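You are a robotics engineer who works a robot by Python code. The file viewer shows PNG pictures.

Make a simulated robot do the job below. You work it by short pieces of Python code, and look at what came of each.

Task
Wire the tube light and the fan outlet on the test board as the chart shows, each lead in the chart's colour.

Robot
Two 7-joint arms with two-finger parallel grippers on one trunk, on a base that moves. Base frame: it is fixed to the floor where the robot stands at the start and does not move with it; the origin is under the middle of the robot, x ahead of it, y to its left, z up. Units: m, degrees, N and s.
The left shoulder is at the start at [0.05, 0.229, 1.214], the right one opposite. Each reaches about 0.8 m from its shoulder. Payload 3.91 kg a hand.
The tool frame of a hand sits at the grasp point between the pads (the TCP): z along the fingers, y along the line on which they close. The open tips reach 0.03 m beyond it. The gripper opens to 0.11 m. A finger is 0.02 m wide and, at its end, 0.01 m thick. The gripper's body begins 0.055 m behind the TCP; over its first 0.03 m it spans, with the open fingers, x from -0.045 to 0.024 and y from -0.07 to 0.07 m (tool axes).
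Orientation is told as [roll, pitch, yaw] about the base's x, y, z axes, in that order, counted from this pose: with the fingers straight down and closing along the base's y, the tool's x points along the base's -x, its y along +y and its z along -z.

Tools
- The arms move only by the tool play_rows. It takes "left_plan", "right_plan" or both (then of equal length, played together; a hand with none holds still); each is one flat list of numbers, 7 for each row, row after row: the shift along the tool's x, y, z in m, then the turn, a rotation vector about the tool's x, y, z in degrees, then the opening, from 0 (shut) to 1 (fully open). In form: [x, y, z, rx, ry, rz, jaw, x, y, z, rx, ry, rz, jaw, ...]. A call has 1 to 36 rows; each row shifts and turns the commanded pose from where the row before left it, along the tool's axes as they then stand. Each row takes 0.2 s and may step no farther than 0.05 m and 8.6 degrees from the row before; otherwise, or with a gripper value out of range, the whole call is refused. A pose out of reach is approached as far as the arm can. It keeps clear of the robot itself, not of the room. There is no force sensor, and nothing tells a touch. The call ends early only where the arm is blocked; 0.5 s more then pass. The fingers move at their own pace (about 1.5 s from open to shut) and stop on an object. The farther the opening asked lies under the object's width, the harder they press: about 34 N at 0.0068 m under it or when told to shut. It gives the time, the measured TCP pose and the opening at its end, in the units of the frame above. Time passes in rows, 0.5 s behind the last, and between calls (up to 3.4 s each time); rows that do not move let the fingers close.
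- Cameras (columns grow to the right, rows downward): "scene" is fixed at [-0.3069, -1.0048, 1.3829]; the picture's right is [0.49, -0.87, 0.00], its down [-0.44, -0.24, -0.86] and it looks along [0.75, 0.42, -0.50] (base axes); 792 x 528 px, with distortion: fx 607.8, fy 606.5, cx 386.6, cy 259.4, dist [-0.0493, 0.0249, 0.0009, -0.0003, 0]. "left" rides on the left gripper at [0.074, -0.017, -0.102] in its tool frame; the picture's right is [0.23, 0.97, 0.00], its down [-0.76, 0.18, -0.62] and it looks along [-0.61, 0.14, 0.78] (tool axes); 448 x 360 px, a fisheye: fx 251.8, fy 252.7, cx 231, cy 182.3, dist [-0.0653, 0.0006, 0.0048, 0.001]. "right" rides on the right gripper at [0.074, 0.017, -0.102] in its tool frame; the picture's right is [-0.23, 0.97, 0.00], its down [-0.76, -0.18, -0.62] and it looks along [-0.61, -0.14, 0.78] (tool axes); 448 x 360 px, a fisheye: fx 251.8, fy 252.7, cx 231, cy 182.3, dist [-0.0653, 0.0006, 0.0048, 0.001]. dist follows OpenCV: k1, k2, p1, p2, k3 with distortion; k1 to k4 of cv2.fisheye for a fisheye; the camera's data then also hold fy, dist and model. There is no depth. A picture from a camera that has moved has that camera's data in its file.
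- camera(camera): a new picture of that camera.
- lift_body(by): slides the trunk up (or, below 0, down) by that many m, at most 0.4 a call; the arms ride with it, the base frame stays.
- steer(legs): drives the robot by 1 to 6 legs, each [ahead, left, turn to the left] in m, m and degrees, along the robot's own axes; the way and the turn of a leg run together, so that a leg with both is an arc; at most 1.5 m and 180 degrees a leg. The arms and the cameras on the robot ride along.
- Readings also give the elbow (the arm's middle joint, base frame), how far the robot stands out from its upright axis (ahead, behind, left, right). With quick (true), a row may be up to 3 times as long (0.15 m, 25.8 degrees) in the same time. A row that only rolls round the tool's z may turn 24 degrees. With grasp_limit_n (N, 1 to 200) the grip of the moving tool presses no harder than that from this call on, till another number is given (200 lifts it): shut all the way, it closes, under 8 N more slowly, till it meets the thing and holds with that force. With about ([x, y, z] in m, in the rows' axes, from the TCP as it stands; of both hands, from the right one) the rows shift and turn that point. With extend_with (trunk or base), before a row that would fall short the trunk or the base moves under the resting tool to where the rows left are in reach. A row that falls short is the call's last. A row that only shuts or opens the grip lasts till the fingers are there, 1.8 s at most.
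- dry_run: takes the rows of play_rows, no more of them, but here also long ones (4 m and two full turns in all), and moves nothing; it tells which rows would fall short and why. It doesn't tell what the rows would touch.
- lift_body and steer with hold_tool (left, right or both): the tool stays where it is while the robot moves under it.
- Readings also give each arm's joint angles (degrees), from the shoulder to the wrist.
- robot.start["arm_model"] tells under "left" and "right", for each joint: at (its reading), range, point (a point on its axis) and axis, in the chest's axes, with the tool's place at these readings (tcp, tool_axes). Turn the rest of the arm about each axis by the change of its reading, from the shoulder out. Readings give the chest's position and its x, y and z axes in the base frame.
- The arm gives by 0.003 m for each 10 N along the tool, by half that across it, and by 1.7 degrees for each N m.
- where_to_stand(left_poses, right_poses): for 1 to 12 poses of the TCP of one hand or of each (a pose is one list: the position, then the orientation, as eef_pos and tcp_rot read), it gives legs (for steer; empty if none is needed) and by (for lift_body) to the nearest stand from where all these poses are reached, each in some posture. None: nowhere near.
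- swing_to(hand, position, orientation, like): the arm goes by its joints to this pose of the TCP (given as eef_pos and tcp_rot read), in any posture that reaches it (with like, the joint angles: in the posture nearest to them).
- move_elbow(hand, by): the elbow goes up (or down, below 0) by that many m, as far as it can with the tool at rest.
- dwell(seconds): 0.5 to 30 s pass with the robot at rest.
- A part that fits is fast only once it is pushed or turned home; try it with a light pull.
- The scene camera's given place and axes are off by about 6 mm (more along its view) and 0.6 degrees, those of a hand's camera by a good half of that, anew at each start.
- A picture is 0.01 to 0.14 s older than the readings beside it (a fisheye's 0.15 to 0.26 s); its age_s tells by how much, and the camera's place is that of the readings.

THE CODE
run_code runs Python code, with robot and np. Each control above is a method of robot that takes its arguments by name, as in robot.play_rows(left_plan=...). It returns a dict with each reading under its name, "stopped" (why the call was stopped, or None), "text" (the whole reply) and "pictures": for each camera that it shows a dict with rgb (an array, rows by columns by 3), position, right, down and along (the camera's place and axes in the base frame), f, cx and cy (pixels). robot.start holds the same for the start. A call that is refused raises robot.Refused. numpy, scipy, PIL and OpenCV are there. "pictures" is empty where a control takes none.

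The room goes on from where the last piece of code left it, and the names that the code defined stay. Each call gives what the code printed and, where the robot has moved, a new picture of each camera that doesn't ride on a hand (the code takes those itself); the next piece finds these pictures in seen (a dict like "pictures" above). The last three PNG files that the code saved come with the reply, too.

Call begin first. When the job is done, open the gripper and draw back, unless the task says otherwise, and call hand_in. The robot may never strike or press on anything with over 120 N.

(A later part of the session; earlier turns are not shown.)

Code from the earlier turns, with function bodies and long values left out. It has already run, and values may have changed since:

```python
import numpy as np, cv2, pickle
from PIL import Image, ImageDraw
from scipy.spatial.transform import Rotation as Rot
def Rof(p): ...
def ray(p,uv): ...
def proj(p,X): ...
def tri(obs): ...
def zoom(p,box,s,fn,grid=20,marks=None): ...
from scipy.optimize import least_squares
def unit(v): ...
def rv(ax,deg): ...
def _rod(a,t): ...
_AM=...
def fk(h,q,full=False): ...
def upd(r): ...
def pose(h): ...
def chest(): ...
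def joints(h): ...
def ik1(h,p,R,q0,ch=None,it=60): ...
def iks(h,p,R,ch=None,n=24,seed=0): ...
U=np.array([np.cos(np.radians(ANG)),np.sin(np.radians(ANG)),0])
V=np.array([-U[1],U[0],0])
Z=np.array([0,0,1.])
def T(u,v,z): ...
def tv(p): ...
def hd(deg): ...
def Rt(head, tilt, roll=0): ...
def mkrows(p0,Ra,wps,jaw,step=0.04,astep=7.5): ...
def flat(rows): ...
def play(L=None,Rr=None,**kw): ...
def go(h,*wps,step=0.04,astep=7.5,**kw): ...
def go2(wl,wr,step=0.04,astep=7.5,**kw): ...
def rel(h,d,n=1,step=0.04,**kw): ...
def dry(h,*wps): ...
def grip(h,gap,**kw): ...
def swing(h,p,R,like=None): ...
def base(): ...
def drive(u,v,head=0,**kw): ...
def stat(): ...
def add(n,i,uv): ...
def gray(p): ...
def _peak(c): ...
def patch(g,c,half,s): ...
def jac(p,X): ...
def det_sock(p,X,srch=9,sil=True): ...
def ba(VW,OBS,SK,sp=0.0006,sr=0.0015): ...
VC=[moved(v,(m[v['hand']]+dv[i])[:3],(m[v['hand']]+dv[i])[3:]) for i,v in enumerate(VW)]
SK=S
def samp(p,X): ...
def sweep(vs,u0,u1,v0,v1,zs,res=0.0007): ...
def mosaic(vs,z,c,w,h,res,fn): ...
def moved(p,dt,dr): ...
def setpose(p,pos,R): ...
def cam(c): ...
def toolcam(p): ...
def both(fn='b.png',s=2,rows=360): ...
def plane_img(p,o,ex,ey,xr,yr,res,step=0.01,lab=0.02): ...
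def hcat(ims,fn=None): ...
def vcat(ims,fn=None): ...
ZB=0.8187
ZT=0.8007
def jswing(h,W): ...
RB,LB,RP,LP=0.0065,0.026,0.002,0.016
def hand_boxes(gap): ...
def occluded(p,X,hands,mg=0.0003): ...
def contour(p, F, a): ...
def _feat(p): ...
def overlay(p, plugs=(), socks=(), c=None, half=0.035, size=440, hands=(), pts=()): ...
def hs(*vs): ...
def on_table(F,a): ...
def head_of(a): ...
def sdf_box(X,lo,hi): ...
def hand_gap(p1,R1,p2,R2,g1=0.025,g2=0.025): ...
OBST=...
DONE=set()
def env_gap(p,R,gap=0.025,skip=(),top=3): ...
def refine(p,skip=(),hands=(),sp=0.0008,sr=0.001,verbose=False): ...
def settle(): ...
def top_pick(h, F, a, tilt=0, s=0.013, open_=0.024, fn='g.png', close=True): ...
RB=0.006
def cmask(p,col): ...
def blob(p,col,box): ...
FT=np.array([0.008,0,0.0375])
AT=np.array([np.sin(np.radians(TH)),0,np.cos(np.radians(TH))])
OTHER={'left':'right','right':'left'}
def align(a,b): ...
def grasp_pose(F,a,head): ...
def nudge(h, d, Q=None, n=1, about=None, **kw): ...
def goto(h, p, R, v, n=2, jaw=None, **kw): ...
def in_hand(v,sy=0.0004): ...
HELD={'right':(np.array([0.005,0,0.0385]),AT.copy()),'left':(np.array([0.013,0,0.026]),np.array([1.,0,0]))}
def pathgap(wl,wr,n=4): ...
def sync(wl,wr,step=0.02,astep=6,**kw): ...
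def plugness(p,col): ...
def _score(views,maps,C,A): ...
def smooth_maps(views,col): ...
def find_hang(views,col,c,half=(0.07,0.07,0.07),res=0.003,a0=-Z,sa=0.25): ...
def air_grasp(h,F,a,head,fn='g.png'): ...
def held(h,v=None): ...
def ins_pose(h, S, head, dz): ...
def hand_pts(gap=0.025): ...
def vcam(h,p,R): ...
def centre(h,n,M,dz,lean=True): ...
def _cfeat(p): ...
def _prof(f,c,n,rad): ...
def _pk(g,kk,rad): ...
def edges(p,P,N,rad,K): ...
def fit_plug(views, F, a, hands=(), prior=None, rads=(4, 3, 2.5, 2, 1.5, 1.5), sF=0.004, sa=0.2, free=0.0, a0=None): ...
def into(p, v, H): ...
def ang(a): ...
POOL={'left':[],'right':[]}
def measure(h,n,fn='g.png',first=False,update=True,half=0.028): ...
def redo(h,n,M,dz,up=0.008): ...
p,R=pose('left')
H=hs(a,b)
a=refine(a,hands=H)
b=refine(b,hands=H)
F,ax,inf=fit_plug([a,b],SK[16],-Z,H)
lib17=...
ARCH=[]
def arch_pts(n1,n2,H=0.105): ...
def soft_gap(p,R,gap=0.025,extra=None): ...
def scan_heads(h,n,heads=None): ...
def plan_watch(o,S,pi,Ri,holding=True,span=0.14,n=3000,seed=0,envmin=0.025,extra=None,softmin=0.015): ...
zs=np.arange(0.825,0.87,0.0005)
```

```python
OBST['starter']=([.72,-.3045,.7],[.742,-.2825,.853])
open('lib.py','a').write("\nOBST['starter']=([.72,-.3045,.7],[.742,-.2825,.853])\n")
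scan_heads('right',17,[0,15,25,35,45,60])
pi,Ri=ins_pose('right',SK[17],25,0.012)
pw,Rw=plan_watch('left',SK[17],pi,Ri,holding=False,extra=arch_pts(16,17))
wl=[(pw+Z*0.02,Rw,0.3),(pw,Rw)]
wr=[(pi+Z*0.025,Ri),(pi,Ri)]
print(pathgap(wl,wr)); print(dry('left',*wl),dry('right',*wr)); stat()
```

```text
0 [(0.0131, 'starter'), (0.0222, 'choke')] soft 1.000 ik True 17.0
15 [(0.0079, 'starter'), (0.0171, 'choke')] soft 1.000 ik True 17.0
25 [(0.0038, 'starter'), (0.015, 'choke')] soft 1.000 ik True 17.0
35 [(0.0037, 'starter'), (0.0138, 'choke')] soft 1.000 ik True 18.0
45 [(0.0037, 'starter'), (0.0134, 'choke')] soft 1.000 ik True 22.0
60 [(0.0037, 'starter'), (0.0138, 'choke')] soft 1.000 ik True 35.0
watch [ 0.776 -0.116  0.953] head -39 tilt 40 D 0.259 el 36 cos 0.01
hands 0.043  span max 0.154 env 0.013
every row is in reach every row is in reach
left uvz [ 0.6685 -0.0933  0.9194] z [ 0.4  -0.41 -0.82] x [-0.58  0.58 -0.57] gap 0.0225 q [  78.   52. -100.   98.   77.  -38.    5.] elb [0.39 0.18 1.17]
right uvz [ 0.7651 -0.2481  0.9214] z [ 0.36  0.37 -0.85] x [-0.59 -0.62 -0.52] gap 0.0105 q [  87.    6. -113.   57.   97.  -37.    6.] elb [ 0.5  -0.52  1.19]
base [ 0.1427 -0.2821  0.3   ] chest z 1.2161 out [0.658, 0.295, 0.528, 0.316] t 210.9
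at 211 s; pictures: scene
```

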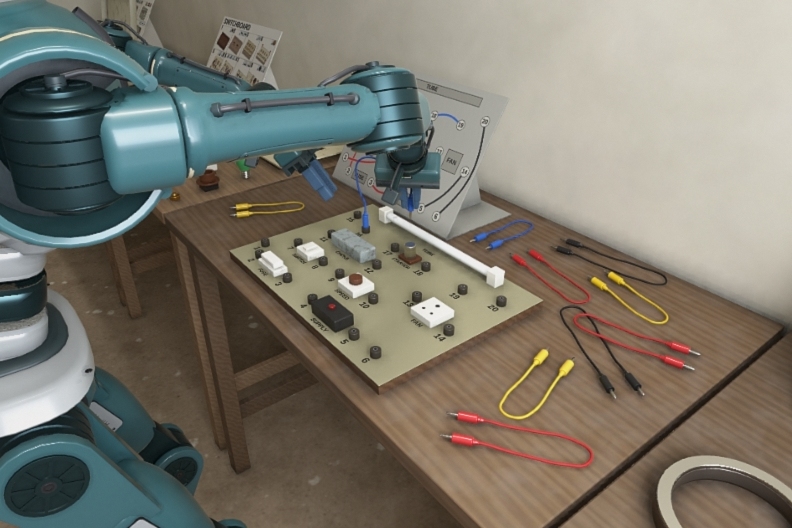

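```python
lib18=r'''
def align_pin(h,n,M=None,tol=0.0004,tries=5):
    ims=[]
    if M is None: M=measure(h,n,None,first=True)
    ims+=M['ims']
    for k,dz in enumerate([0.006]+[0.0035]*tries):
        if k>=2 and M['e'][2]<0.0048 and np.linalg.norm(M['e'][:2])<tol and -M['a'][2]>np.cos(np.radians(1.5)): break
        if k>=2 and np.linalg.norm(SK[n]+Z*dz-M['tip'])<0.0015: redo(h,n,M,dz,0.005)
        else: centre(h,n,M,dz)
        M=measure(h,n,None)
    hcat(ims+M['ims'],'g.png'); return M
def redo(h,n,M,dz,up=0.008):
    d=SK[n]+Z*dz-M['tip']; p,R=pose(h)
    go(h,(p+d+Z*up,None,None,2),(p+d,None,None,3)); settle()
def push_in(h,n,M):
    z0=M['e'][2]; d=z0+0.004; cmd=d; F0=M['Ft']
    nudge(h,-Z*d,n=5); settle(); DONE.add(n); M1=measure(h,n,None,update=False)
    if M1['e'][2]>-0.0019 or np.linalg.norm(M1['Ft']-F0)>0.0012:
        print('NOT IN'); nudge(h,Z*d,n=3); settle(); DONE.discard(n); hcat(M1['ims'],'g.png'); return False
    nudge(h,-Z*0.0175,n=12); cmd+=0.0175; settle(); M=measure(h,n,None,update=False)
    for k in range(4):
        prev=M['e'][2]; lag=cmd-(z0-prev)
        if np.linalg.norm(M['Ft']-F0)>0.002 or lag>0.011: print('SLIP or stuck, lag',lag); break
        d=max(0.0015,min(0.004,0.0162+prev+0.002)); nudge(h,-Z*d,n=3); cmd+=d; settle(); M=measure(h,n,None,update=False)
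        if M['e'][2]<-0.0157 and prev<-0.0157: break
    lag=cmd-(z0-M['e'][2])-np.linalg.norm(M['Ft']-F0); print('lag mm %.1f'%(lag*1000))
    nudge(h,Z*max(0,lag-0.001),n=3); settle(); M=measure(h,n,None,update=False)
    hcat(M1['ims']+M['ims'],'g.png')
    return M['e'][2]<-0.0156
def let_go(h,n,back=0.045,fn='h.png'):
    grip(h,0.021); p,R=pose(h); fw=unit(R[:,2]*[1,1,0])
    go(h,(p-R[:,2]*0.035,R,None,4),(p-R[:,2]*back-fw*0.025,R,None,2)); settle()
    a,b=both(None); H=hs(a,b); a=refine(a,hands=H);b=refine(b,hands=H)
    F,ax,inf=fit_plug([a,b],SK[n],-Z,H,rads=(3,2,1.5)); print('seated',n,(tv(F-SK[n])*1000).round(1),np.degrees(tv(ax)[:2]).round(1),inf['n'])
    hcat([overlay(x,[(F,ax)],c=SK[n]+Z*0.02,half=0.05,hands=H,size=300) for x in(a,b)],fn)
'''
open('lib.py','a').write(lib18); exec(lib18)
pi,Ri=ins_pose('right',SK[17],10,0.012)
wl=[(T(0.72,-0.06,0.97),Rw,0.3),(pw,Rw)]
wr=[(pi+Z*0.025,Ri),(pi,Ri)]
print(pathgap(wl,wr))
sync(wl,wr); settle()
M=measure('right',17,first=True)
```

```text
hands 0.034  span max 0.189 env 0.014
tip-sock [ 2.5  -0.   10.79] lean [ 0.6 -0. ] | n [14, 12] [10, 2] rms 0.23 | sock 0.16 0.04 4 1 | held [ 4.1 -0.5 41. ] 34.3
at 214 s; pictures: scene, g.png
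```

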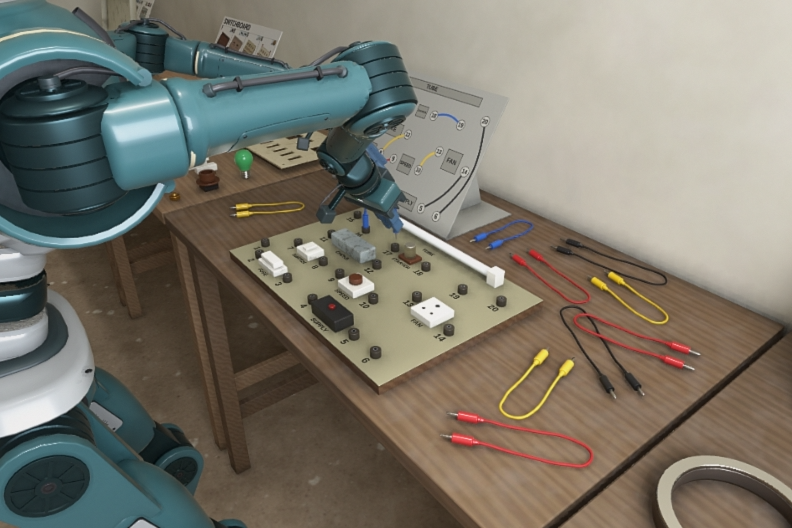

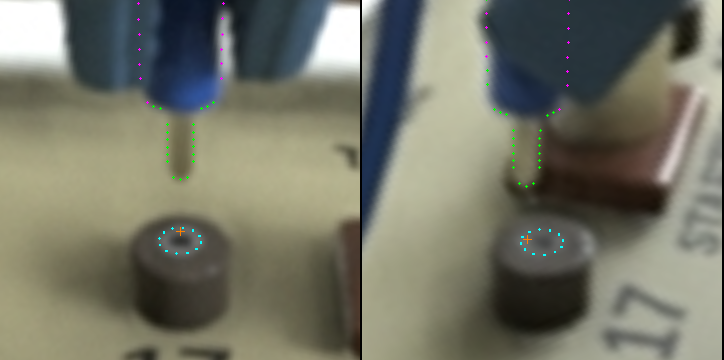

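```python
M=align_pin('right',17,M)
```

```text
tip-sock [-0.81  0.71  6.13] lean [1.6 0.1] | n [9, 19] [6, 12] rms 0.27 | sock 0.27 None 4 0 | held [ 4.8 -0.3 40.3] 33.3
tip-sock [-0.14  0.08  4.34] lean [0.4 0.1] | n [10, 19] [6, 12] rms 0.28 | sock 0.17 None 4 0 | held [ 4.7 -0.4 40.1] 33.3
at 217 s; pictures: scene, g.png
```

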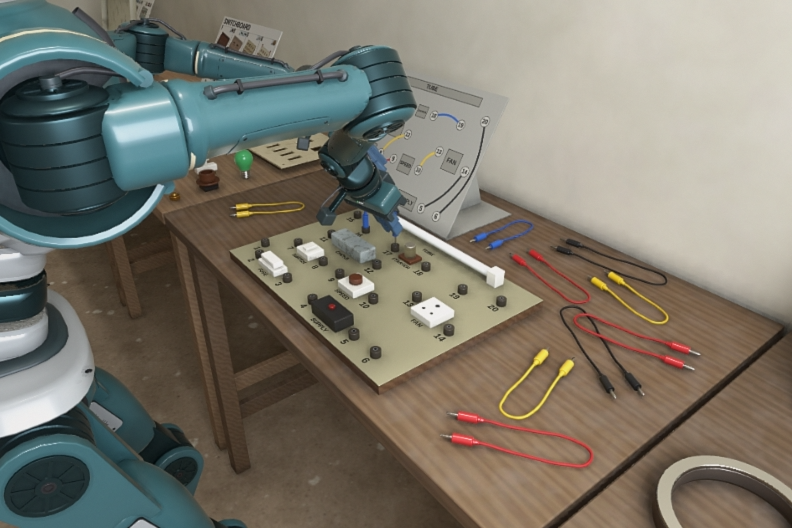

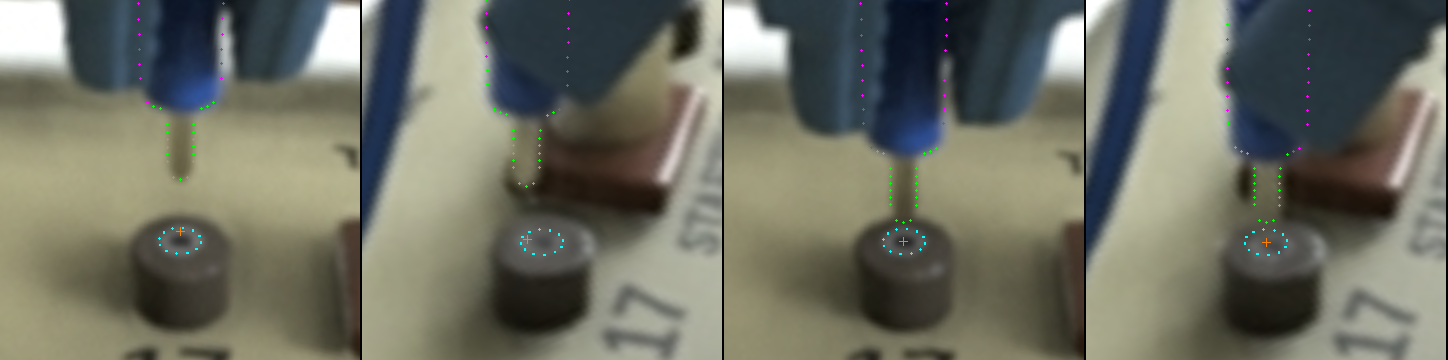

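```python
lib19=r'''
RS=0.008
def sock_contour(p,S,top=True):
    w=unit(S-p['position']); e1=unit(np.cross(w,Z)); e2=unit(w*[1,1,0]); se=-w[2]; P=[];N=[]
    for sg in(1,-1):
        for z in np.linspace(ZB+0.002,S[2]-0.002,5): P.append([*(S+sg*RS*e1)[:2],z]);N.append(sg*e1)
    for y in(-.8,-.5,-.2,.2,.5,.8):
        z=np.sqrt(1-y*y); q=S+RS*(y*e1-z*e2); P.append([q[0],q[1],ZB]); N.append(-Z+e1*y/z*se*np.sqrt(1-se*se))
    if top:
        for y in(-.75,-.5,.5,.75):
            z=np.sqrt(1-y*y); q=S+(RS-.0003)*(y*e1+z*e2); P.append([q[0],q[1],S[2]-0.0007]); N.append(Z+e1*y/z*se*np.sqrt(1-se*se))
    return np.array(P),np.array(N)
def det_sil(p,S,hands=(),top=True):
    c0=proj(p,S); H,W=p['rgb'].shape[:2]
    if not(10<c0[0]<W-10 and 14<c0[1]<H-10) or np.hypot(c0[0]-231,c0[1]-182)>235: return None
    if '_s' not in p:
        f=p['rgb'].astype(np.float32); p['_s']=-(f.mean(2)*0.6+1.2*(f[...,1]-f[...,2])).astype(np.float32)
    P,N=sock_contour(p,S,top); c=proj(p,P); n=proj(p,P+N*1e-4)-c; n/=np.linalg.norm(n,axis=1)[:,None]; vis=~occluded(p,P,hands,0.002); sh=np.zeros(2)
    if vis.sum()<14: return None
    for rad in(3.5,2.5,2):
        g,kk=_prof(p['_s'],c+sh,n,rad); d,s=_pk(g,kk,rad); w=np.clip((s-2)/8,0,1)*vis
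        A=np.c_[n,np.ones(len(n))]; ww=w.copy()
        for it in range(6):
            x=np.linalg.solve((A*ww[:,None]).T@A+np.diag([.01,.01,2]),(A*ww[:,None]).T@d); r=d-A@x; ww=w/(1+(r/0.35)**2)
        sh=sh+x[:2]
    q=((np.abs(r)<0.5)*(w>.3)).mean(); ev=np.linalg.eigvalsh((n*ww[:,None]).T@n)
    return c0+sh,q,ev[0],x[2]
'''
open('lib.py','a').write(lib19); exec(lib19)
E=[]
for i,v in enumerate(VC):
    v['gap']=0.11; v2=setpose(v,v['position'],Rof(v))
    for n in SK:
        w=unit(SK[n]-v['position'])
        if not(0.3<-w[2]<0.85): continue
        d=det_sil(v2,SK[n],hs(v2))
        if d and d[1]>0.7 and d[2]>2.5:
            e=d[0]-proj(v,SK[n]); J=jac(v,SK[n]); e1=unit(np.cross(w,Z)); e2=np.cross(e1,w); m=np.linalg.solve(J@np.c_[e1,e2],e)
            E.append([*m*1000,d[3],np.linalg.norm(SK[n]-v['position'])])
E=np.array(E); print(len(E),E.mean(0),E.std(0),np.abs(E[:,:2]).max(0))
for k in 'vw':
    d=det_sil(M[k],SK[17],hs(M['v'],M['w'])); print(d[0]-proj(M[k],SK[17]),d[1:])
```

```text
130 [0.0704 0.0851 0.0637 0.2682] [0.227  0.1935 0.1193 0.0728] [1.3314 1.0604]
[0.0022 0.0031] (np.float64(0.9), np.float64(6.954937405229827), np.float64(0.07523669700952139))
[-0.1611 -0.8832] (np.float64(0.85), np.float64(6.31578853259685), np.float64(0.022118297014886594))
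at 217 s; pictures: none, as the robot has not moved
```

```python
lib20=r'''
def refine(p,skip=(),hands=(),sp=0.0008,sr=0.001,verbose=False,target=None):
    ob=[]; HH=list(hands)+hs(p)
    for n in SK:
        if n in skip or (SK[n]-p['position'])@p['along']<0.02: continue
        D=np.linalg.norm(SK[n]-p['position']); k=1 if target is None else 1+np.linalg.norm(SK[n]-SK[target])/0.08
        if D>0.4: continue
        se=-unit(SK[n]-p['position'])[2]; s=det_sil(p,SK[n],HH,top=n not in DONE) if 0.25<se<0.88 else None
        good=s is not None and s[1]>0.72 and s[2]>2.5
        if good: ob.append((n,s[0],0.22*k))
        if n in DONE or occluded(p,SK[n],HH,0.002)[0]: continue
        d=det_sock(p,SK[n],srch=4,sil=False)
        if d and d[2]>0.68 and d[3]>1.1 and(not good or np.linalg.norm(d[0]-s[0])<1): ob.append((n,d[0],0.18*k))
    if not ob: q=dict(p); q['socks']={}; return q
    X=np.array([SK[o[0]] for o in ob]); uv=np.array([o[1] for o in ob]); sg=np.array([o[2] for o in ob])[:,None]
    def f(x): return np.r_[((proj(moved(p,x[:3],x[3:]),X)-uv)/sg).ravel(),x[:3]/sp,x[3:]/sr]
    s=least_squares(f,np.zeros(6),x_scale=1e-3,loss='soft_l1',f_scale=1.5); s=least_squares(f,s.x,x_scale=1e-3,loss='cauchy',f_scale=2.5)
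    q=moved(p,s.x[:3],s.x[3:]); q=setpose(q,q['position'],Rof(q)); e=np.linalg.norm(proj(q,X)-uv,axis=1); q['socks']={}
    for o,ee in zip(ob,e): q['socks'].setdefault(o[0],[]).append(round(float(ee),2))
    q['shift']=tv(q['position']-p['position'])*1000
    if verbose: print(p['hand'],q['socks'],'shift mm',q['shift'].round(1),'rot',np.degrees(s.x[3:]).round(2))
    return q
def measure(h,n,fn='g.png',first=False,update=True,half=0.028):
    o=OTHER[h]; v=cam(h); w=cam(o); H=hs(v,w)
    v=refine(v,hands=H,target=n); w=refine(w,hands=H,target=n); H=hs(v,w)
    vv=[into(v,v,H),into(w,v,H)]; F,a=HELD[h]
    def pr(F,a): return np.array([F[1]/0.001,a[1]/0.015])
    if first:
        POOL[h]=[]; F,a,inf=fit_plug(vv,F,a,prior=pr,rads=(7,6,5,4,3,2),sF=0.004,sa=0.1)
    if update:
        POOL[h]=POOL[h][-6:]+vv; F,a,inf=fit_plug(POOL[h],F,a,prior=pr,rads=(3,2,1.5),sF=0.004,sa=0.1,free=0.3 if len(POOL[h])>2 else 0); HELD[h]=(F,a)
        Ft,at,inf=fit_plug(vv,F,a,rads=(2,1.5),sF=0.0007,sa=0.004)
    else: Ft,at,inf=fit_plug(vv,F,a,prior=pr,rads=(4,3,2,1.5),sF=0.002,sa=0.03)
    F=v['tcp']+v['R']@Ft; a=v['R']@at; tip=F+a*LP; e=tip-SK[n]
    print('tip',(tv(e)*1000).round(2),'lean',np.degrees(tv(a)[:2]).round(1),'n',inf['n'],inf['npin'],inf['rms'],'sock',v['socks'].get(n),w['socks'].get(n),'held',(Ft*1000).round(1),ang(at))
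    c=SK[n]+Z*0.012; foot=np.array([tip[0],tip[1],SK[n][2]])
    ims=[overlay(x,[(F,a)],[SK[n]],c=c,half=half,hands=H,size=320,pts=[foot]) for x in(v,w)]
    if fn: hcat(ims,fn)
    return dict(F=F,a=a,tip=tip,e=e,v=v,w=w,ims=ims,inf=inf,Ft=Ft,at=at)
'''
open('lib.py','a').write(lib20); exec(lib20)
M=align_pin('right',17)
```

```text
tip [0.35 0.12 3.88] lean [-0.3 -0.5] n [11, 20] [6, 10] 0.27 sock [0.03, 0.1] [0.06] held [ 4.4 -0.4 41. ] 34.0
tip [-0.12  0.41  5.11] lean [-0.1 -0.6] n [17, 22] [12, 12] 0.25 sock [0.1, 0.19] [0.06] held [ 4.3 -0.4 41. ] 33.9
tip [ 0.45 -0.02  3.84] lean [ 0.  -0.8] n [13, 20] [8, 10] 0.25 sock [0.14, 0.11] [0.07] held [ 4.3 -0.3 40.9] 33.8
tip [ 0.97 -0.95  3.38] lean [-0. -1.] n [11, 20] [6, 10] 0.26 sock [0.1, 0.12] [0.07] held [ 4.2 -0.3 40.8] 33.9
tip [-0.53  0.71  2.89] lean [ 0.  -0.9] n [17, 22] [12, 12] 0.25 sock [0.1, 0.12] [0.18, 0.14] held [ 4.1 -0.4 41.3] 33.8
tip [-0.06 -1.05  3.59] lean [ 0.  -0.9] n [13, 22] [8, 12] 0.28 sock [0.15, 0.06] [0.06] held [ 4.2 -0.3 40.9] 33.9
tip [-0.05  0.48  4.21] lean [ 0.1 -0.9] n [13, 22] [8, 12] 0.24 sock [0.07, 0.12] [0.07] held [ 4.3 -0.3 40.9] 33.8
at 226 s; pictures: scene, g.png
```

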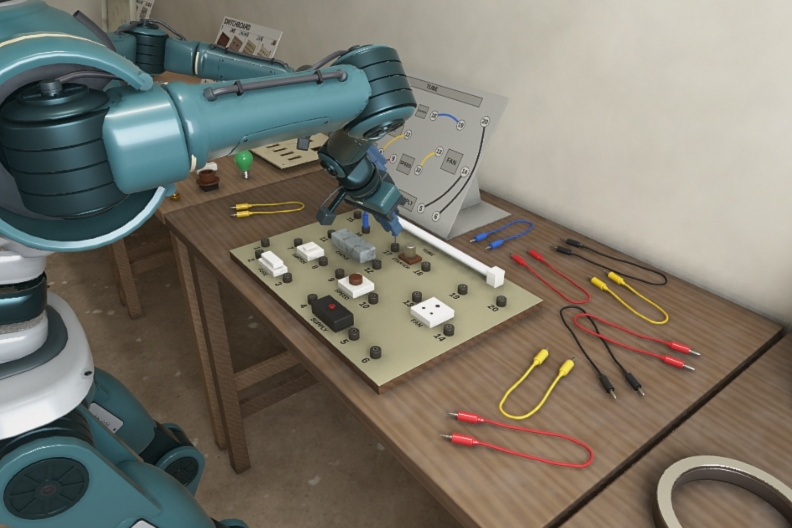

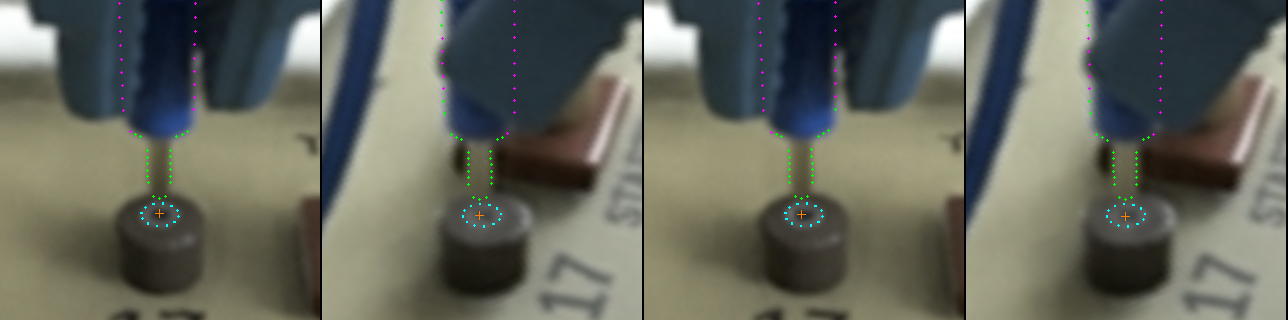

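```python
lib21=r'''
def push_in(h,n,M,gain=0.5):
    z0=M['e'][2]; d=z0+0.0045; cmd=d; F0=M['Ft']; lat=-gain*M['e']*[1,1,0]; p,R=pose(h)
    go(h,(p+lat-Z*0.001,None,None,1),(p+lat-Z*d,None,None,6)); settle(); DONE.add(n); M1=measure(h,n,None,update=False)
    if M1['e'][2]>-0.002 or np.linalg.norm(M1['Ft']-F0)>0.0015:
        print('NOT IN'); nudge(h,Z*d,n=3); settle(); DONE.discard(n); hcat(M1['ims'],'g.png'); return False
    nudge(h,-Z*0.017,n=12); cmd+=0.017; settle(); M=measure(h,n,None,update=False)
    for k in range(4):
        prev=M['e'][2]; lag=cmd-(z0-prev)
        if np.linalg.norm(M['Ft']-F0)>0.002 or lag>0.011: print('SLIP or stuck, lag',lag); break
        d=max(0.0015,min(0.004,0.0162+prev+0.002)); nudge(h,-Z*d,n=3); cmd+=d; settle(); M=measure(h,n,None,update=False)
        if M['e'][2]<-0.0157 and prev<-0.0157: break
    lag=cmd-(z0-M['e'][2])-np.linalg.norm(M['Ft']-F0); print('lag mm %.1f'%(lag*1000))
    nudge(h,Z*max(0,lag-0.001),n=3); settle(); M=measure(h,n,None,update=False)
    hcat(M1['ims']+M['ims'],'g.png')
    return M['e'][2]<-0.0156
def align_pin(h,n,M=None,tol=0.0006,tries=4):
    ims=[]
    if M is None: M=measure(h,n,None,first=True)
    ims+=M['ims']
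    for k,dz in enumerate([0.006]+[0.0038]*tries):
        if k>=2 and M['e'][2]<0.0055 and np.linalg.norm(M['e'][:2])<tol and -M['a'][2]>np.cos(np.radians(1.6)): break
        if k>=2 and np.linalg.norm(SK[n]+Z*dz-M['tip'])<0.0015:
            M['tip']=M['tip']-0.3*M['e']*[1,1,0]; redo(h,n,M,dz,0.004)
        else: centre(h,n,M,dz)
        M=measure(h,n,None)
    hcat(ims+M['ims'],'a.png'); return M
'''
open('lib.py','a').write(lib21); exec(lib21)
ok=push_in('right',17,M); print(ok)
if ok: let_go('right',17)
```

```text
tip [ 0.57 -0.06 -4.95] lean [ 0.1 -0.6] n [6, 18] [2, 8] 0.33 sock [0.23] [0.05] held [ 3.9 -0.6 41.5] 33.4
tip [ -0.07   0.54 -15.99] lean [-1.7 -0.6] n [5, 13] [0, 4] 0.27 sock None None held [ 5.1  0.3 40.6] 36.0
tip [  1.36   0.99 -16.89] lean [ 0.2 -0.1] n [5, 10] [0, 0] 0.3 sock [0.28] None held [ 4.6  0.3 41.6] 34.2
lag mm 5.9
tip [  1.32   0.9  -17.21] lean [-0.5 -0.3] n [4, 12] [0, 2] 0.24 sock None None held [ 4.6  0.3 41.7] 34.6
True
seated 17 [-0.1 -0.6 -0.6] [-0.8  0.3] [29, 27]
at 237 s; pictures: scene, g.png, h.png
```

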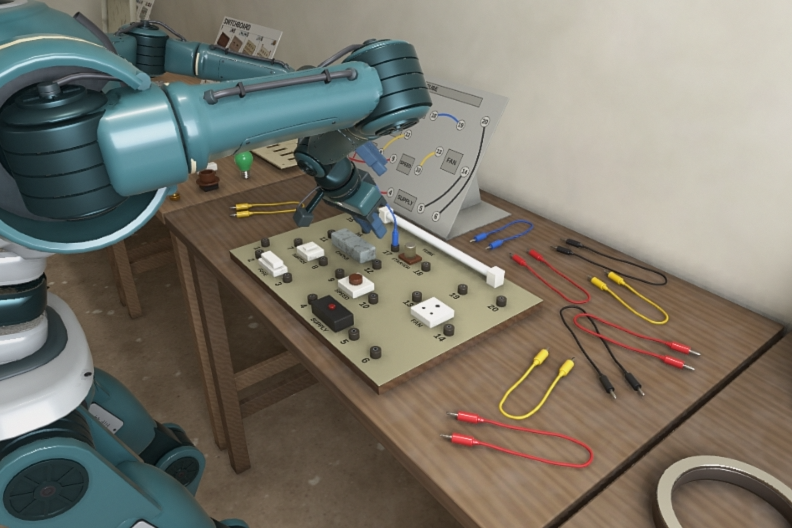

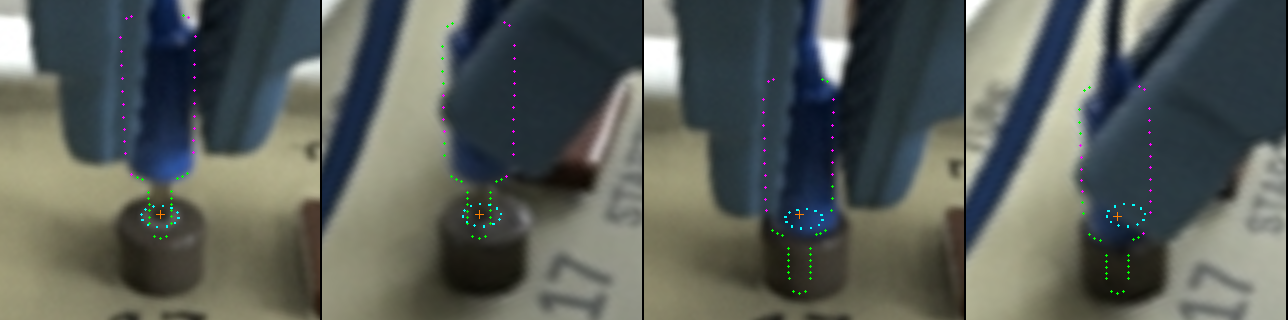

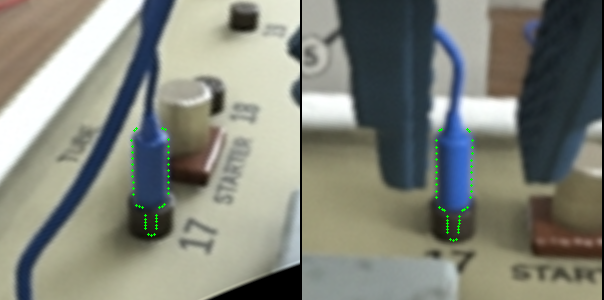

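```python
pl,Rl=pose('left');pr,Rr=pose('right')
sync([(pl+V*0.04+Z*0.05,Rl),(T(0.60,-0.08,1.08),Rt(-40,35))],[(pr-U*0.04+Z*0.04,Rr),(T(0.62,-0.38,1.05),Rt(20,30),0.5)],step=0.03)
a,b=both(rows=260); stat()
```

```text
left uvz [ 0.5996 -0.0817  1.0813] z [ 0.44 -0.37 -0.82] x [-0.63  0.52 -0.57] gap 0.0331 q [ 95.  66. -92. 122.  83. -58.  19.] elb [0.33 0.23 1.23]
right uvz [ 0.6192 -0.3786  1.0508] z [ 0.47  0.17 -0.87] x [-0.81 -0.3  -0.5 ] gap 0.0555 q [ 116.   36. -120.  118.   73.  -53.   68.] elb [ 0.43 -0.67  1.32]
base [ 0.1427 -0.2821  0.3   ] chest z 1.2161 out [0.512, 0.295, 0.566, 0.467] t 239.3
at 239 s; pictures: scene, b.png
```

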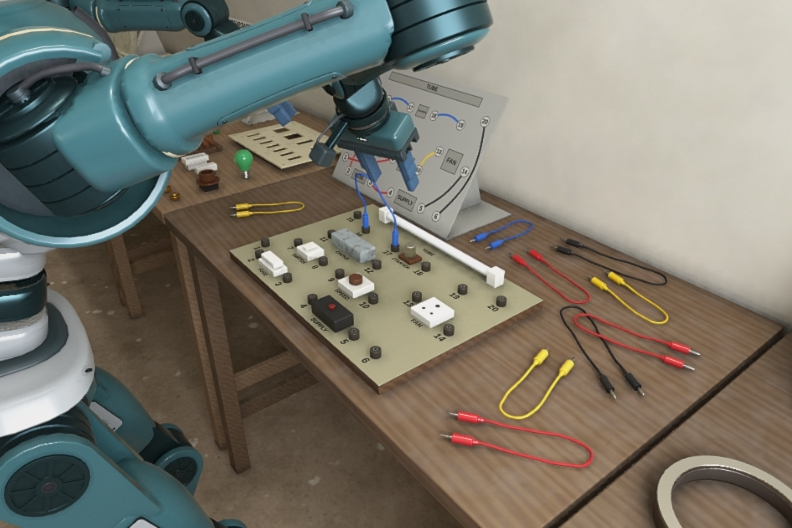

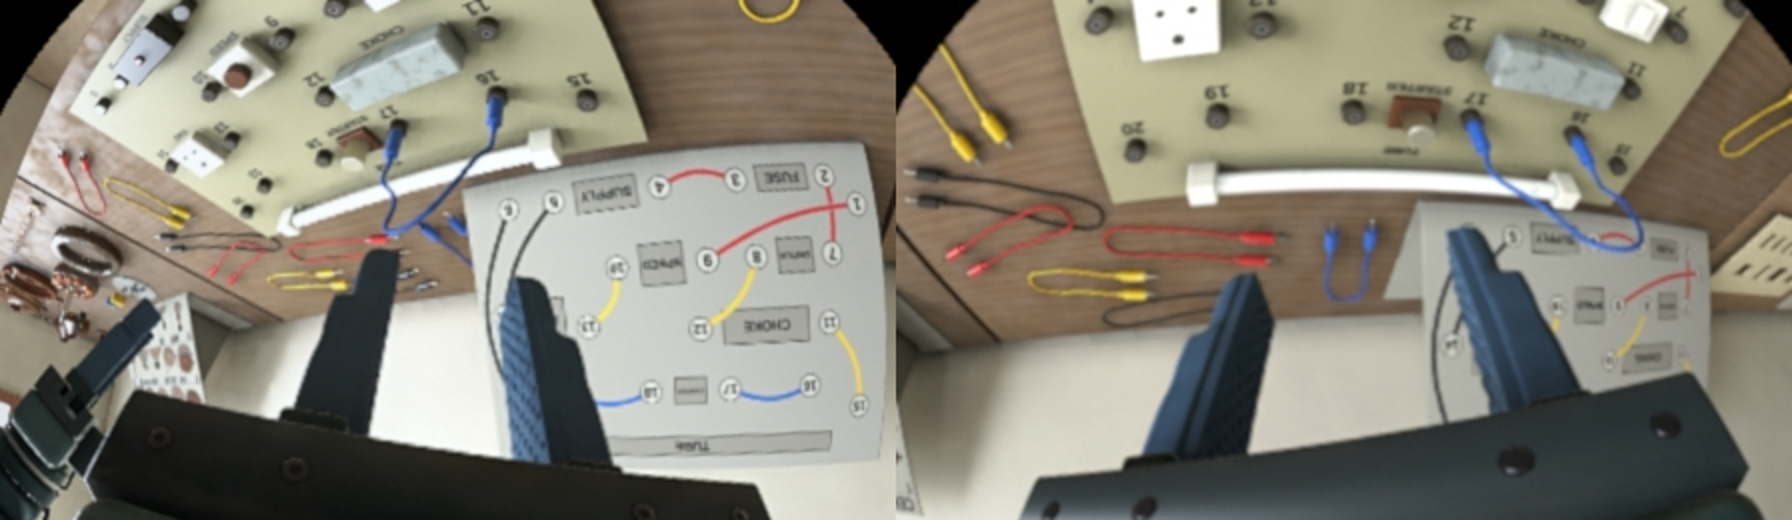

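```python
q=toolcam(a)
for uv in [(18,315),(407,340),(43,241),(393,283),(68,195),(378,242),(45,252),(392,288)]:
    d=ray(q,uv); print(uv,[(q['position']+d*(x-q['position'][0])/d[0]).round(3) for x in(0.018,0.024)])
X,e=tri([(b,((1419-896)/2,203/2)),(a,(464/2,189/2))]); print('chart corner',tv(X),e)
drive(0.26,-0.22)
go('right',(T(0.86,-0.39,0.98),Rt(0,15),0.5),step=0.03); settle()
b=cam('right'); stat()
i1=plane_img(b,T(0,0,ZT+0.006),-V,U,(0.22,0.62),(0.82,1.12),0.0005,0.02,0.02)
hcat([i1,zoom(b,(0,0,448,260),2,None)],'g.png');
```

```text
(18, 315) [array([ 0.018, -0.056, -0.098]), array([ 0.024, -0.052, -0.099])]
(407, 340) [array([ 0.018,  0.058, -0.098]), array([ 0.024,  0.05 , -0.099])]
(43, 241) [array([ 0.018, -0.057, -0.073]), array([ 0.024, -0.053, -0.077])]
(393, 283) [array([ 0.018,  0.06 , -0.073]), array([ 0.024,  0.052, -0.077])]
(68, 195) [array([ 0.018, -0.057, -0.053]), array([ 0.024, -0.053, -0.059])]
(378, 242) [array([ 0.018,  0.06 , -0.053]), array([ 0.024,  0.053, -0.058])]
(45, 252) [array([ 0.018, -0.055, -0.077]), array([ 0.024, -0.051, -0.08 ])]
(392, 288) [array([ 0.018,  0.058, -0.076]), array([ 0.024,  0.05 , -0.079])]
chart corner [ 0.8533 -0.2551  0.8024] [array([ 0. , -0.5]), array([0.1, 0.4])]
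left uvz [ 0.7197 -0.0205  1.0819] z [ 0.44 -0.37 -0.82] x [-0.63  0.53 -0.57] gap 0.0331 q [ 95.  66. -92. 122.  83. -58.  19.] elb [0.45 0.29 1.23]
right uvz [ 0.8596 -0.389   0.9811] z [ 0.26 -0.01 -0.96] x [-0.97 -0.   -0.26] gap 0.0555 q [ 102.   27. -120.   76.   95.  -59.   49.] elb [ 0.59 -0.57  1.27]
base [ 0.2637 -0.2175  0.4   ] chest z 1.2156 out [0.626, 0.295, 0.566, 0.428] t 243.1
at 243 s; pictures: scene, g.png
```

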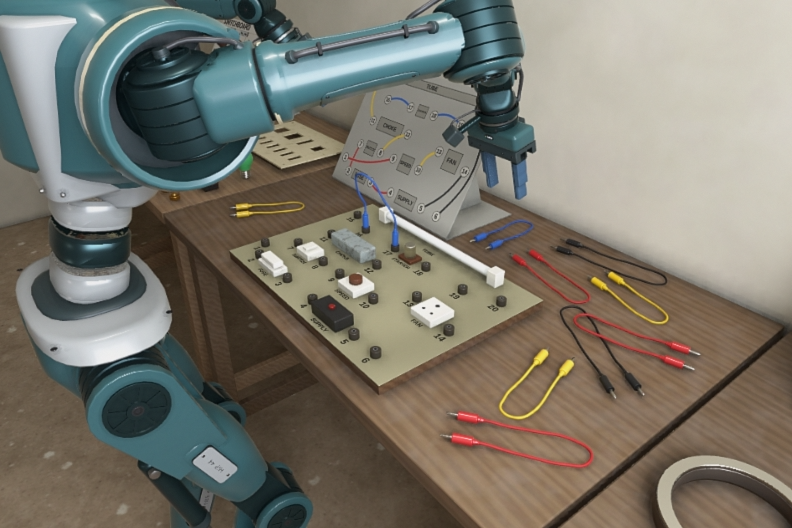

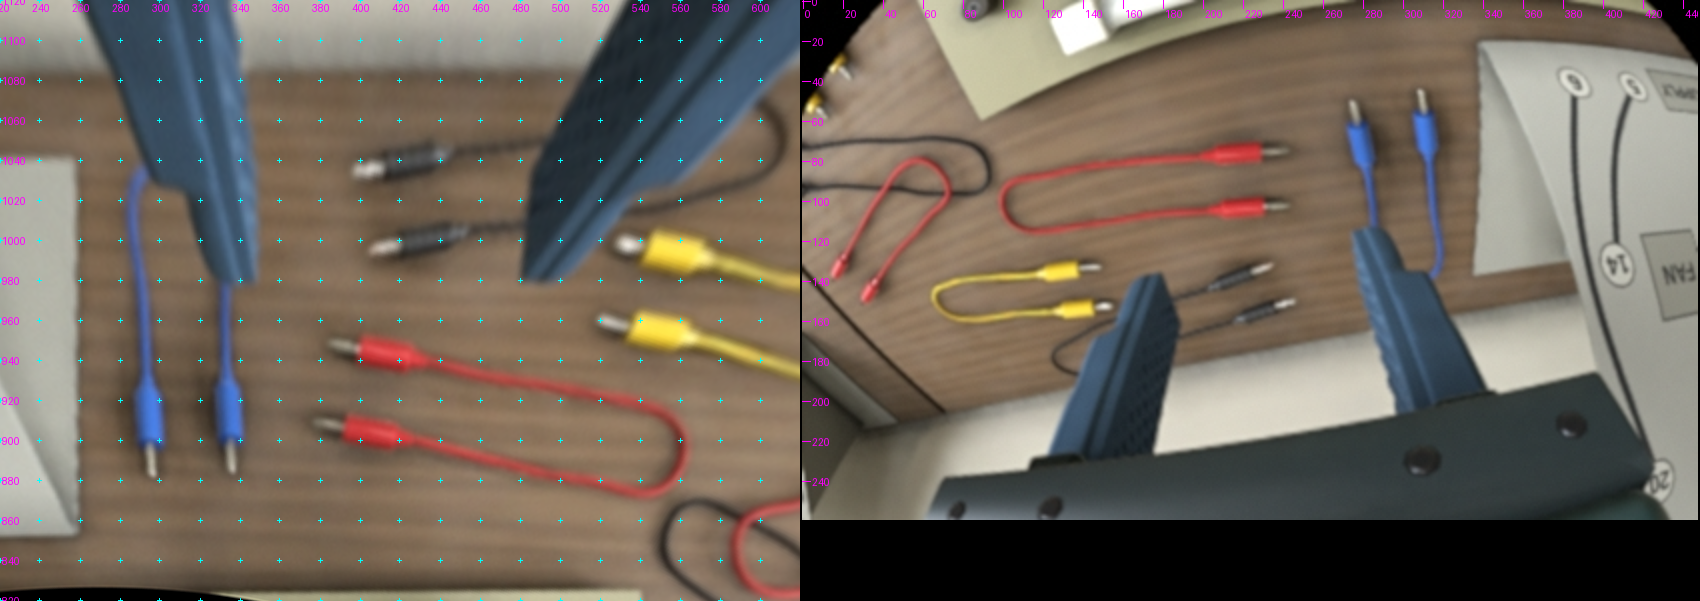

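```python
lib22=r'''
def top_pick(h,F,a,tilt=0,s=0.013,open_=0.026,fn='g.png',close=True,head=None):
    def target(F,a):
        hh=head_of(a); cur=head_of(-pose(h)[1][:,0]) if head is None else head
        hh=min([hh,hh+180,hh-180,hh+360,hh-360],key=lambda t:abs(t-cur))
        R=Rt(hh,tilt); g=F-a*s; st=abs(np.sin(np.radians(tilt))); g[2]=ZT+0.0015+0.01*st
        return g-R[:,2]*0.03,R
    p,R=target(F,a)
    if not go(h,(p+Z*0.035,R,open_/0.11),step=0.03): return None
    settle(); v=cam(h); F,a,inf=fit_plug([v],F,a,hs(v),on_table,rads=(6,5,4,3,2,1.5)); ims=[overlay(v,[(F,a)],hands=hs(v),half=0.045,size=320)]
    p,R=target(F,a); goto(h,p+Z*0.014,R,v,n=3); settle(); v=cam(h)
    F,a,inf=fit_plug([v],F,a,hs(v),on_table,rads=(3,2,1.5),sF=0.002,sa=0.05); print('plug',tv(F),head_of(a).round(1),inf['n'],inf['rms'])
    if inf['n'][0]<15: print('poor fit'); hcat(ims+[overlay(v,[(F,a)],hands=hs(v),half=0.045,size=320)],fn); return None
    p,R=target(F,a); p0,R0_=pose(h); d=p-v['tcp']
    go(h,(p0+d*[1,1,0],None,None,1),(p0+d,None,None,3)); settle(); v=cam(h); e=v['tcp']-p
    if e[2]>0.0012: nudge(h,-Z*e[2]); v=cam(h)
    ims.append(overlay(v,[(F,a)],hands=hs(v),half=0.045,size=320))
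    if close: gp=grip(h,0)
    v=cam(h); hcat(ims+[overlay(v,[(F,a)],hands=hs(v),half=0.045,size=320)],fn); print('err',(tv(v['tcp']-p)*1000).round(1),'gap',gp)
    HELD[h]=((F-v['tcp'])@v['R']*[1,0,1],unit((a@v['R'])*[1,0,1]))
    return 0.009<gp<0.0125
'''
open('lib.py','a').write(lib22); exec(lib22)
COL='blue'
F,ax,inf=fit_plug([b],T(0.899,-0.3355,ZT+RB),-U,hs(b),on_table); print(tv(F),tv(ax),inf)
print(dry('right',(T(0.91,-0.336,0.83),Rt(2,12))))
go('right',(T(0.89,-0.345,0.93),Rt(2,12),0.026/0.11),step=0.03)
print(top_pick('right',F,ax,tilt=12)); stat()
```

```text
[ 0.9005 -0.335   0.8067] [-0.9992 -0.0387  0.0084] {'n': [48], 'npin': [18], 'sd': array([0.34, 0.16, 0.46]), 'sa': 1.25, 'rms': 0.23}
every row is in reach
plug [ 0.9011 -0.3338  0.8066] -176.2 [46] 0.17
err [ 1.6 -1.5 -1.6] gap 0.0102
True
left uvz [ 0.7197 -0.0204  1.082 ] z [ 0.44 -0.37 -0.82] x [-0.63  0.53 -0.57] gap 0.0331 q [ 95.  66. -92. 122.  82. -58.  19.] elb [0.45 0.29 1.23]
right uvz [ 0.9096 -0.3348  0.8316] z [ 0.21  0.01 -0.98] x [-0.98 -0.05 -0.21] gap 0.0102 q [  76.    2. -112.   28.   98.  -56.   25.] elb [ 0.61 -0.44  1.13]
base [ 0.2637 -0.2175  0.4   ] chest z 1.2175 out [0.681, 0.295, 0.566, 0.295] t 250.0
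at 250 s; pictures: scene, g.png
```

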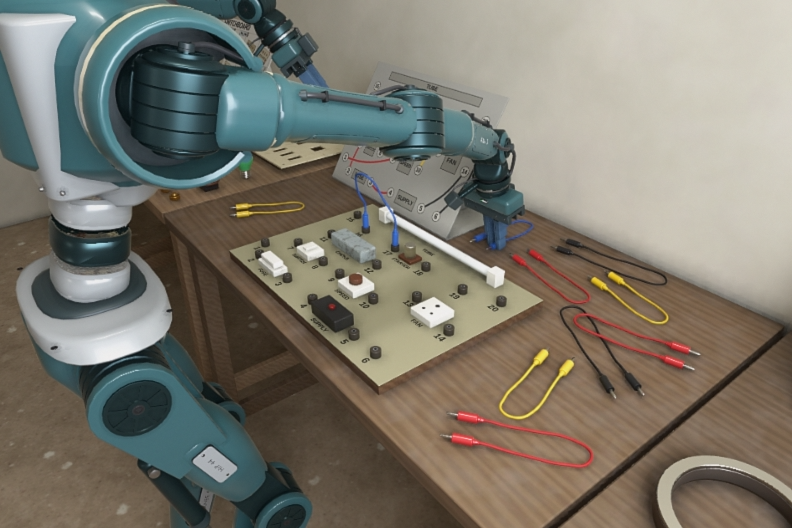

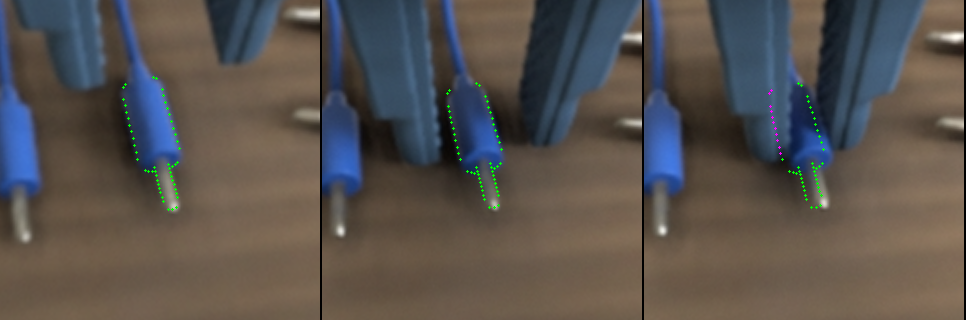

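```python
lib23=r'''
SG={'right':1,'left':-1}
def look_hang(B,c,standoff=0.06,heads=(15,75),half=0.025,a0=-Z,fn='g.png'):
    A=OTHER[B]; vs=[]; sg=SG[B]
    cur=head_of(pose(B)[1][:,2])*sg; heads=sorted(heads,key=lambda t:abs(t-cur))
    for hh in heads:
        pg,Rg=grasp_pose(c-Z*0.013,-Z,sg*hh); so=standoff
        while hand_gap(pg-hd(sg*hh)*so+Z*0.01,Rg,*pose(A),0.08)<0.02 and so<0.15: so+=0.01
        if not go(B,(pg-hd(sg*hh)*so+Z*0.01,Rg,0.7),step=0.03): break
        settle(); vs.append(cam(B))
    up=cam(A); uv=proj(up,c)
    if uv[1]>15 and not occluded(up,c,hs(up,vs[-1]),0.008)[0]: vs.append(up)
    for v in vs: v['hands']=hs(v,up) if v is not up else hs(up,vs[-2])
    F,a,s=find_hang(vs,COL,c,(half,)*3,0.0025,a0)
    F,a,inf=fit_plug(vs,F,a,rads=(3,2,1.5,1.5),free=0.4); print('hang',tv(F),tv(a).round(2),s,inf)
    hcat([overlay(v,[(F,a)],hands=v['hands'],half=0.05,size=320) for v in vs],fn)
    return F,a,(s.min()>0.25 and inf['rms']<0.4 and min(inf['n'][:2])>18)
def coarse(B,c,half=(0.06,0.06,0.06)):
    a,b=both(None); F,ax,s=find_hang([a,b],COL,c,half); print('coarse',tv(F),tv(ax).round(2),s); return F,ax,s,(a,b)
def stage1(A,c,L,wait=7):
    # A holds a plug from above; hang the other plug near c
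    B=OTHER[A]; sg=SG[A]
    pA=c-hd(sg*40)*0.08+Z*(L-0.005); RA=Rt(sg*40,35); pB,RB_=grasp_pose(c,-Z,-sg*45); pB=pB-hd(-sg*45)*0.12+Z*0.03
    w={A:[(pA,RA)],B:[(pB,RB_,0.8)]}; print(pathgap(w['left'],w['right']))
    if not sync(w['left'],w['right'],step=0.02): return
    upd(robot.dwell(seconds=wait)); return coarse(B,c)
def swap(A,c,L,drop=None):
    # B has the second plug: B goes up, A goes under it and lets its plug hang at c
    B=OTHER[A]; sg=SG[A]; drop=drop or L-0.04
    pB=c-hd(-sg*60)*0.05+Z*(drop-0.013); RB_=Rt(-sg*45,35)
    RA=Rt(sg*45,78); RA=rv(np.cross(RA@HELD[A][1],-Z),max(0,np.degrees(np.arccos(-(RA@HELD[A][1])[2]))-12))@RA
    pA=c+Z*0.012-RA@(HELD[A][0]-HELD[A][1]*0.013)
    a0,Ra0=pose(A); b0,Rb0=pose(B); w={A:[],B:[]}
    for s,k in((0.3,0.8),(0.55,1),(0.8,0.7),(1,0)):
        def ip(R,R1): return R@Rot.from_rotvec(Rot.from_matrix(R.T@R1).as_rotvec()*s).as_matrix()
        w[A].append((a0+(pA-a0)*s-V*sg*0.055*k,ip(Ra0,RA))); w[B].append((b0+(pB-b0)*s+V*sg*0.055*k,ip(Rb0,RB_)))
    g=pathgap(w['left'],w['right']); print(g)
    if float(g.split()[1])<0.015: return False
    if not sync(w['left'],w['right']): return False
    return True
def release(A,c,wait=7):
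    sg=SG[A]; p,R=pose(A); fw=unit(R[:,2]*[1,1,0]); grip(A,0.06)
    pg,Rg=grasp_pose(c,-Z,sg*45)
    go(A,(p-fw*0.07,R),(pg-hd(sg*45)*0.11+Z*0.03,Rg,0.8),step=0.025); upd(robot.dwell(seconds=wait))
'''
open('lib.py','a').write(lib23); exec(lib23)
p,R=pose('right')
go('right',(p+Z*0.06-V*0.02,R),(T(0.88,-0.40,1.05),R),(T(0.80,-0.42,1.25),Rt(20,35)),step=0.02)
drive(0.14,-0.36)
C=T(0.60,-0.37,1.01); L=0.25
r=stage1('right',C,L); F,ax,s,(a,b)=r
hcat([overlay(v,[(F,ax)],half=0.09,size=320) for v in(a,b)],'h.png');
```

```text
hands 0.129  span max 0.372 env 0.200
coarse [ 0.5938 -0.3619  0.9917] [ 0.05  0.   -1.  ] [0.58 0.58]
at 267 s; pictures: scene, h.png
```

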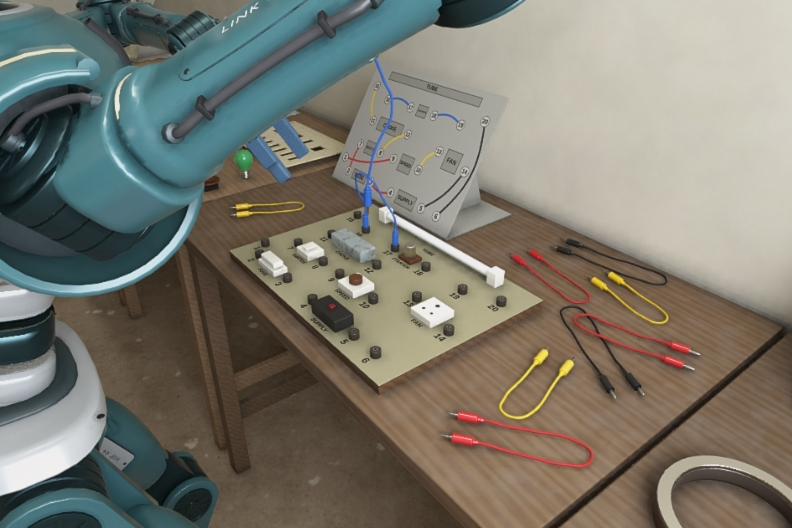

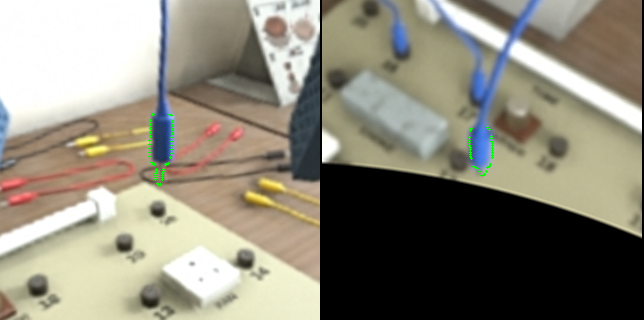

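```python
F,ax,ok=look_hang('left',F-ax*0.013,fn='h.png')
if ok: ok=air_grasp('left',F,ax,-45); print(ok)
```

```text
hang [ 0.5929 -0.3639  0.9929] [ 0.01 -0.   -1.  ] [0.87 0.69] {'n': [32, 44], 'npin': [2, 14], 'sd': array([0.55, 0.73, 0.41]), 'sa': 0.67, 'rms': 0.27}
gap to other hand 0.073 [(0.1519, 'speed')]
err [ 0.2  1.3 -0.8] gap 0.0104 held (array([ 0.0081, -0.    ,  0.0381]), array([0.5746, 0.    , 0.8185]))
True
at 277 s; pictures: scene, h.png, g.png
```

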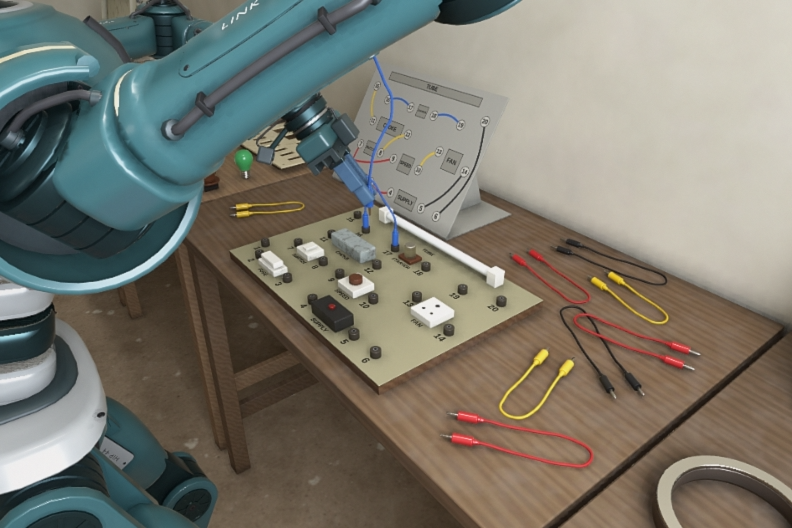

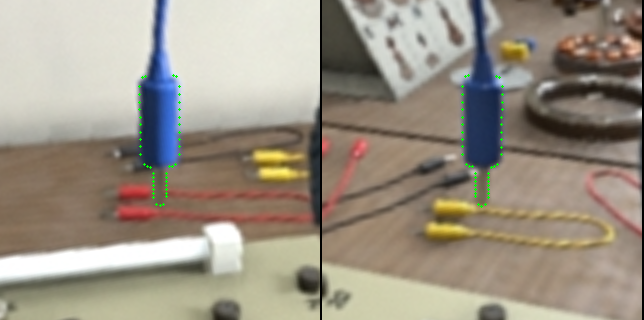

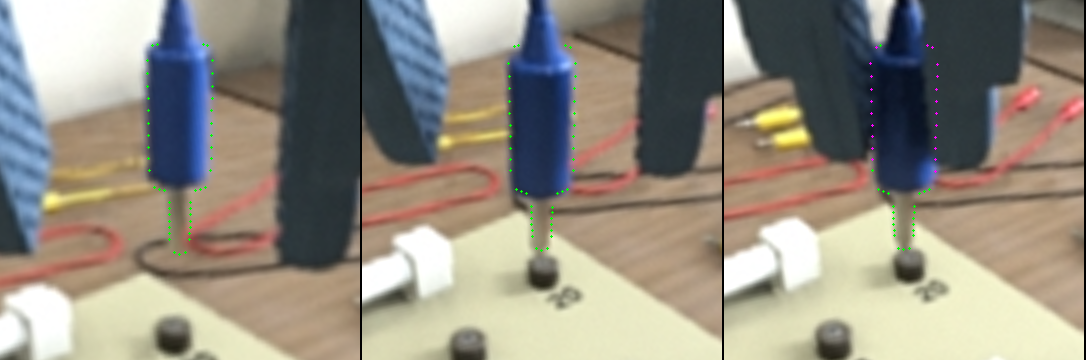

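```python
C=T(0.61,-0.37,1.02)
if swap('right',C,L):
    Image.fromarray(cam('left')['rgb']).save('i.png')
    release('right',C)
    F,ax,s,(a,b)=coarse('right',C)
    hcat([overlay(v,[(F,ax)],half=0.09,size=320) for v in(a,b)],'h.png')
stat()
```

```text
hands 0.075  span max 0.213 env 0.082
coarse [ 0.6246 -0.3666  1.0029] [ 0.07  0.31 -0.95] [0.53 0.78]
left uvz [ 0.5849 -0.3283  1.2188] z [ 0.4  -0.41 -0.82] x [-0.58  0.58 -0.58] gap 0.0104 q [111.  36. -84. 111.  94. -71.  34.] elb [0.43 0.03 1.31]
right uvz [ 0.5202 -0.4584  1.0842] z [ 0.4   0.41 -0.82] x [-0.58 -0.58 -0.57] gap 0.0883 q [ 108.   53. -103.  136.   74.  -56.   46.] elb [ 0.38 -0.82  1.28]
base [ 0.1338 -0.3607  0.2   ] chest z 1.217 out [0.483, 0.295, 0.455, 0.527] t 292.1
at 292 s; pictures: scene, i.png, h.png
```

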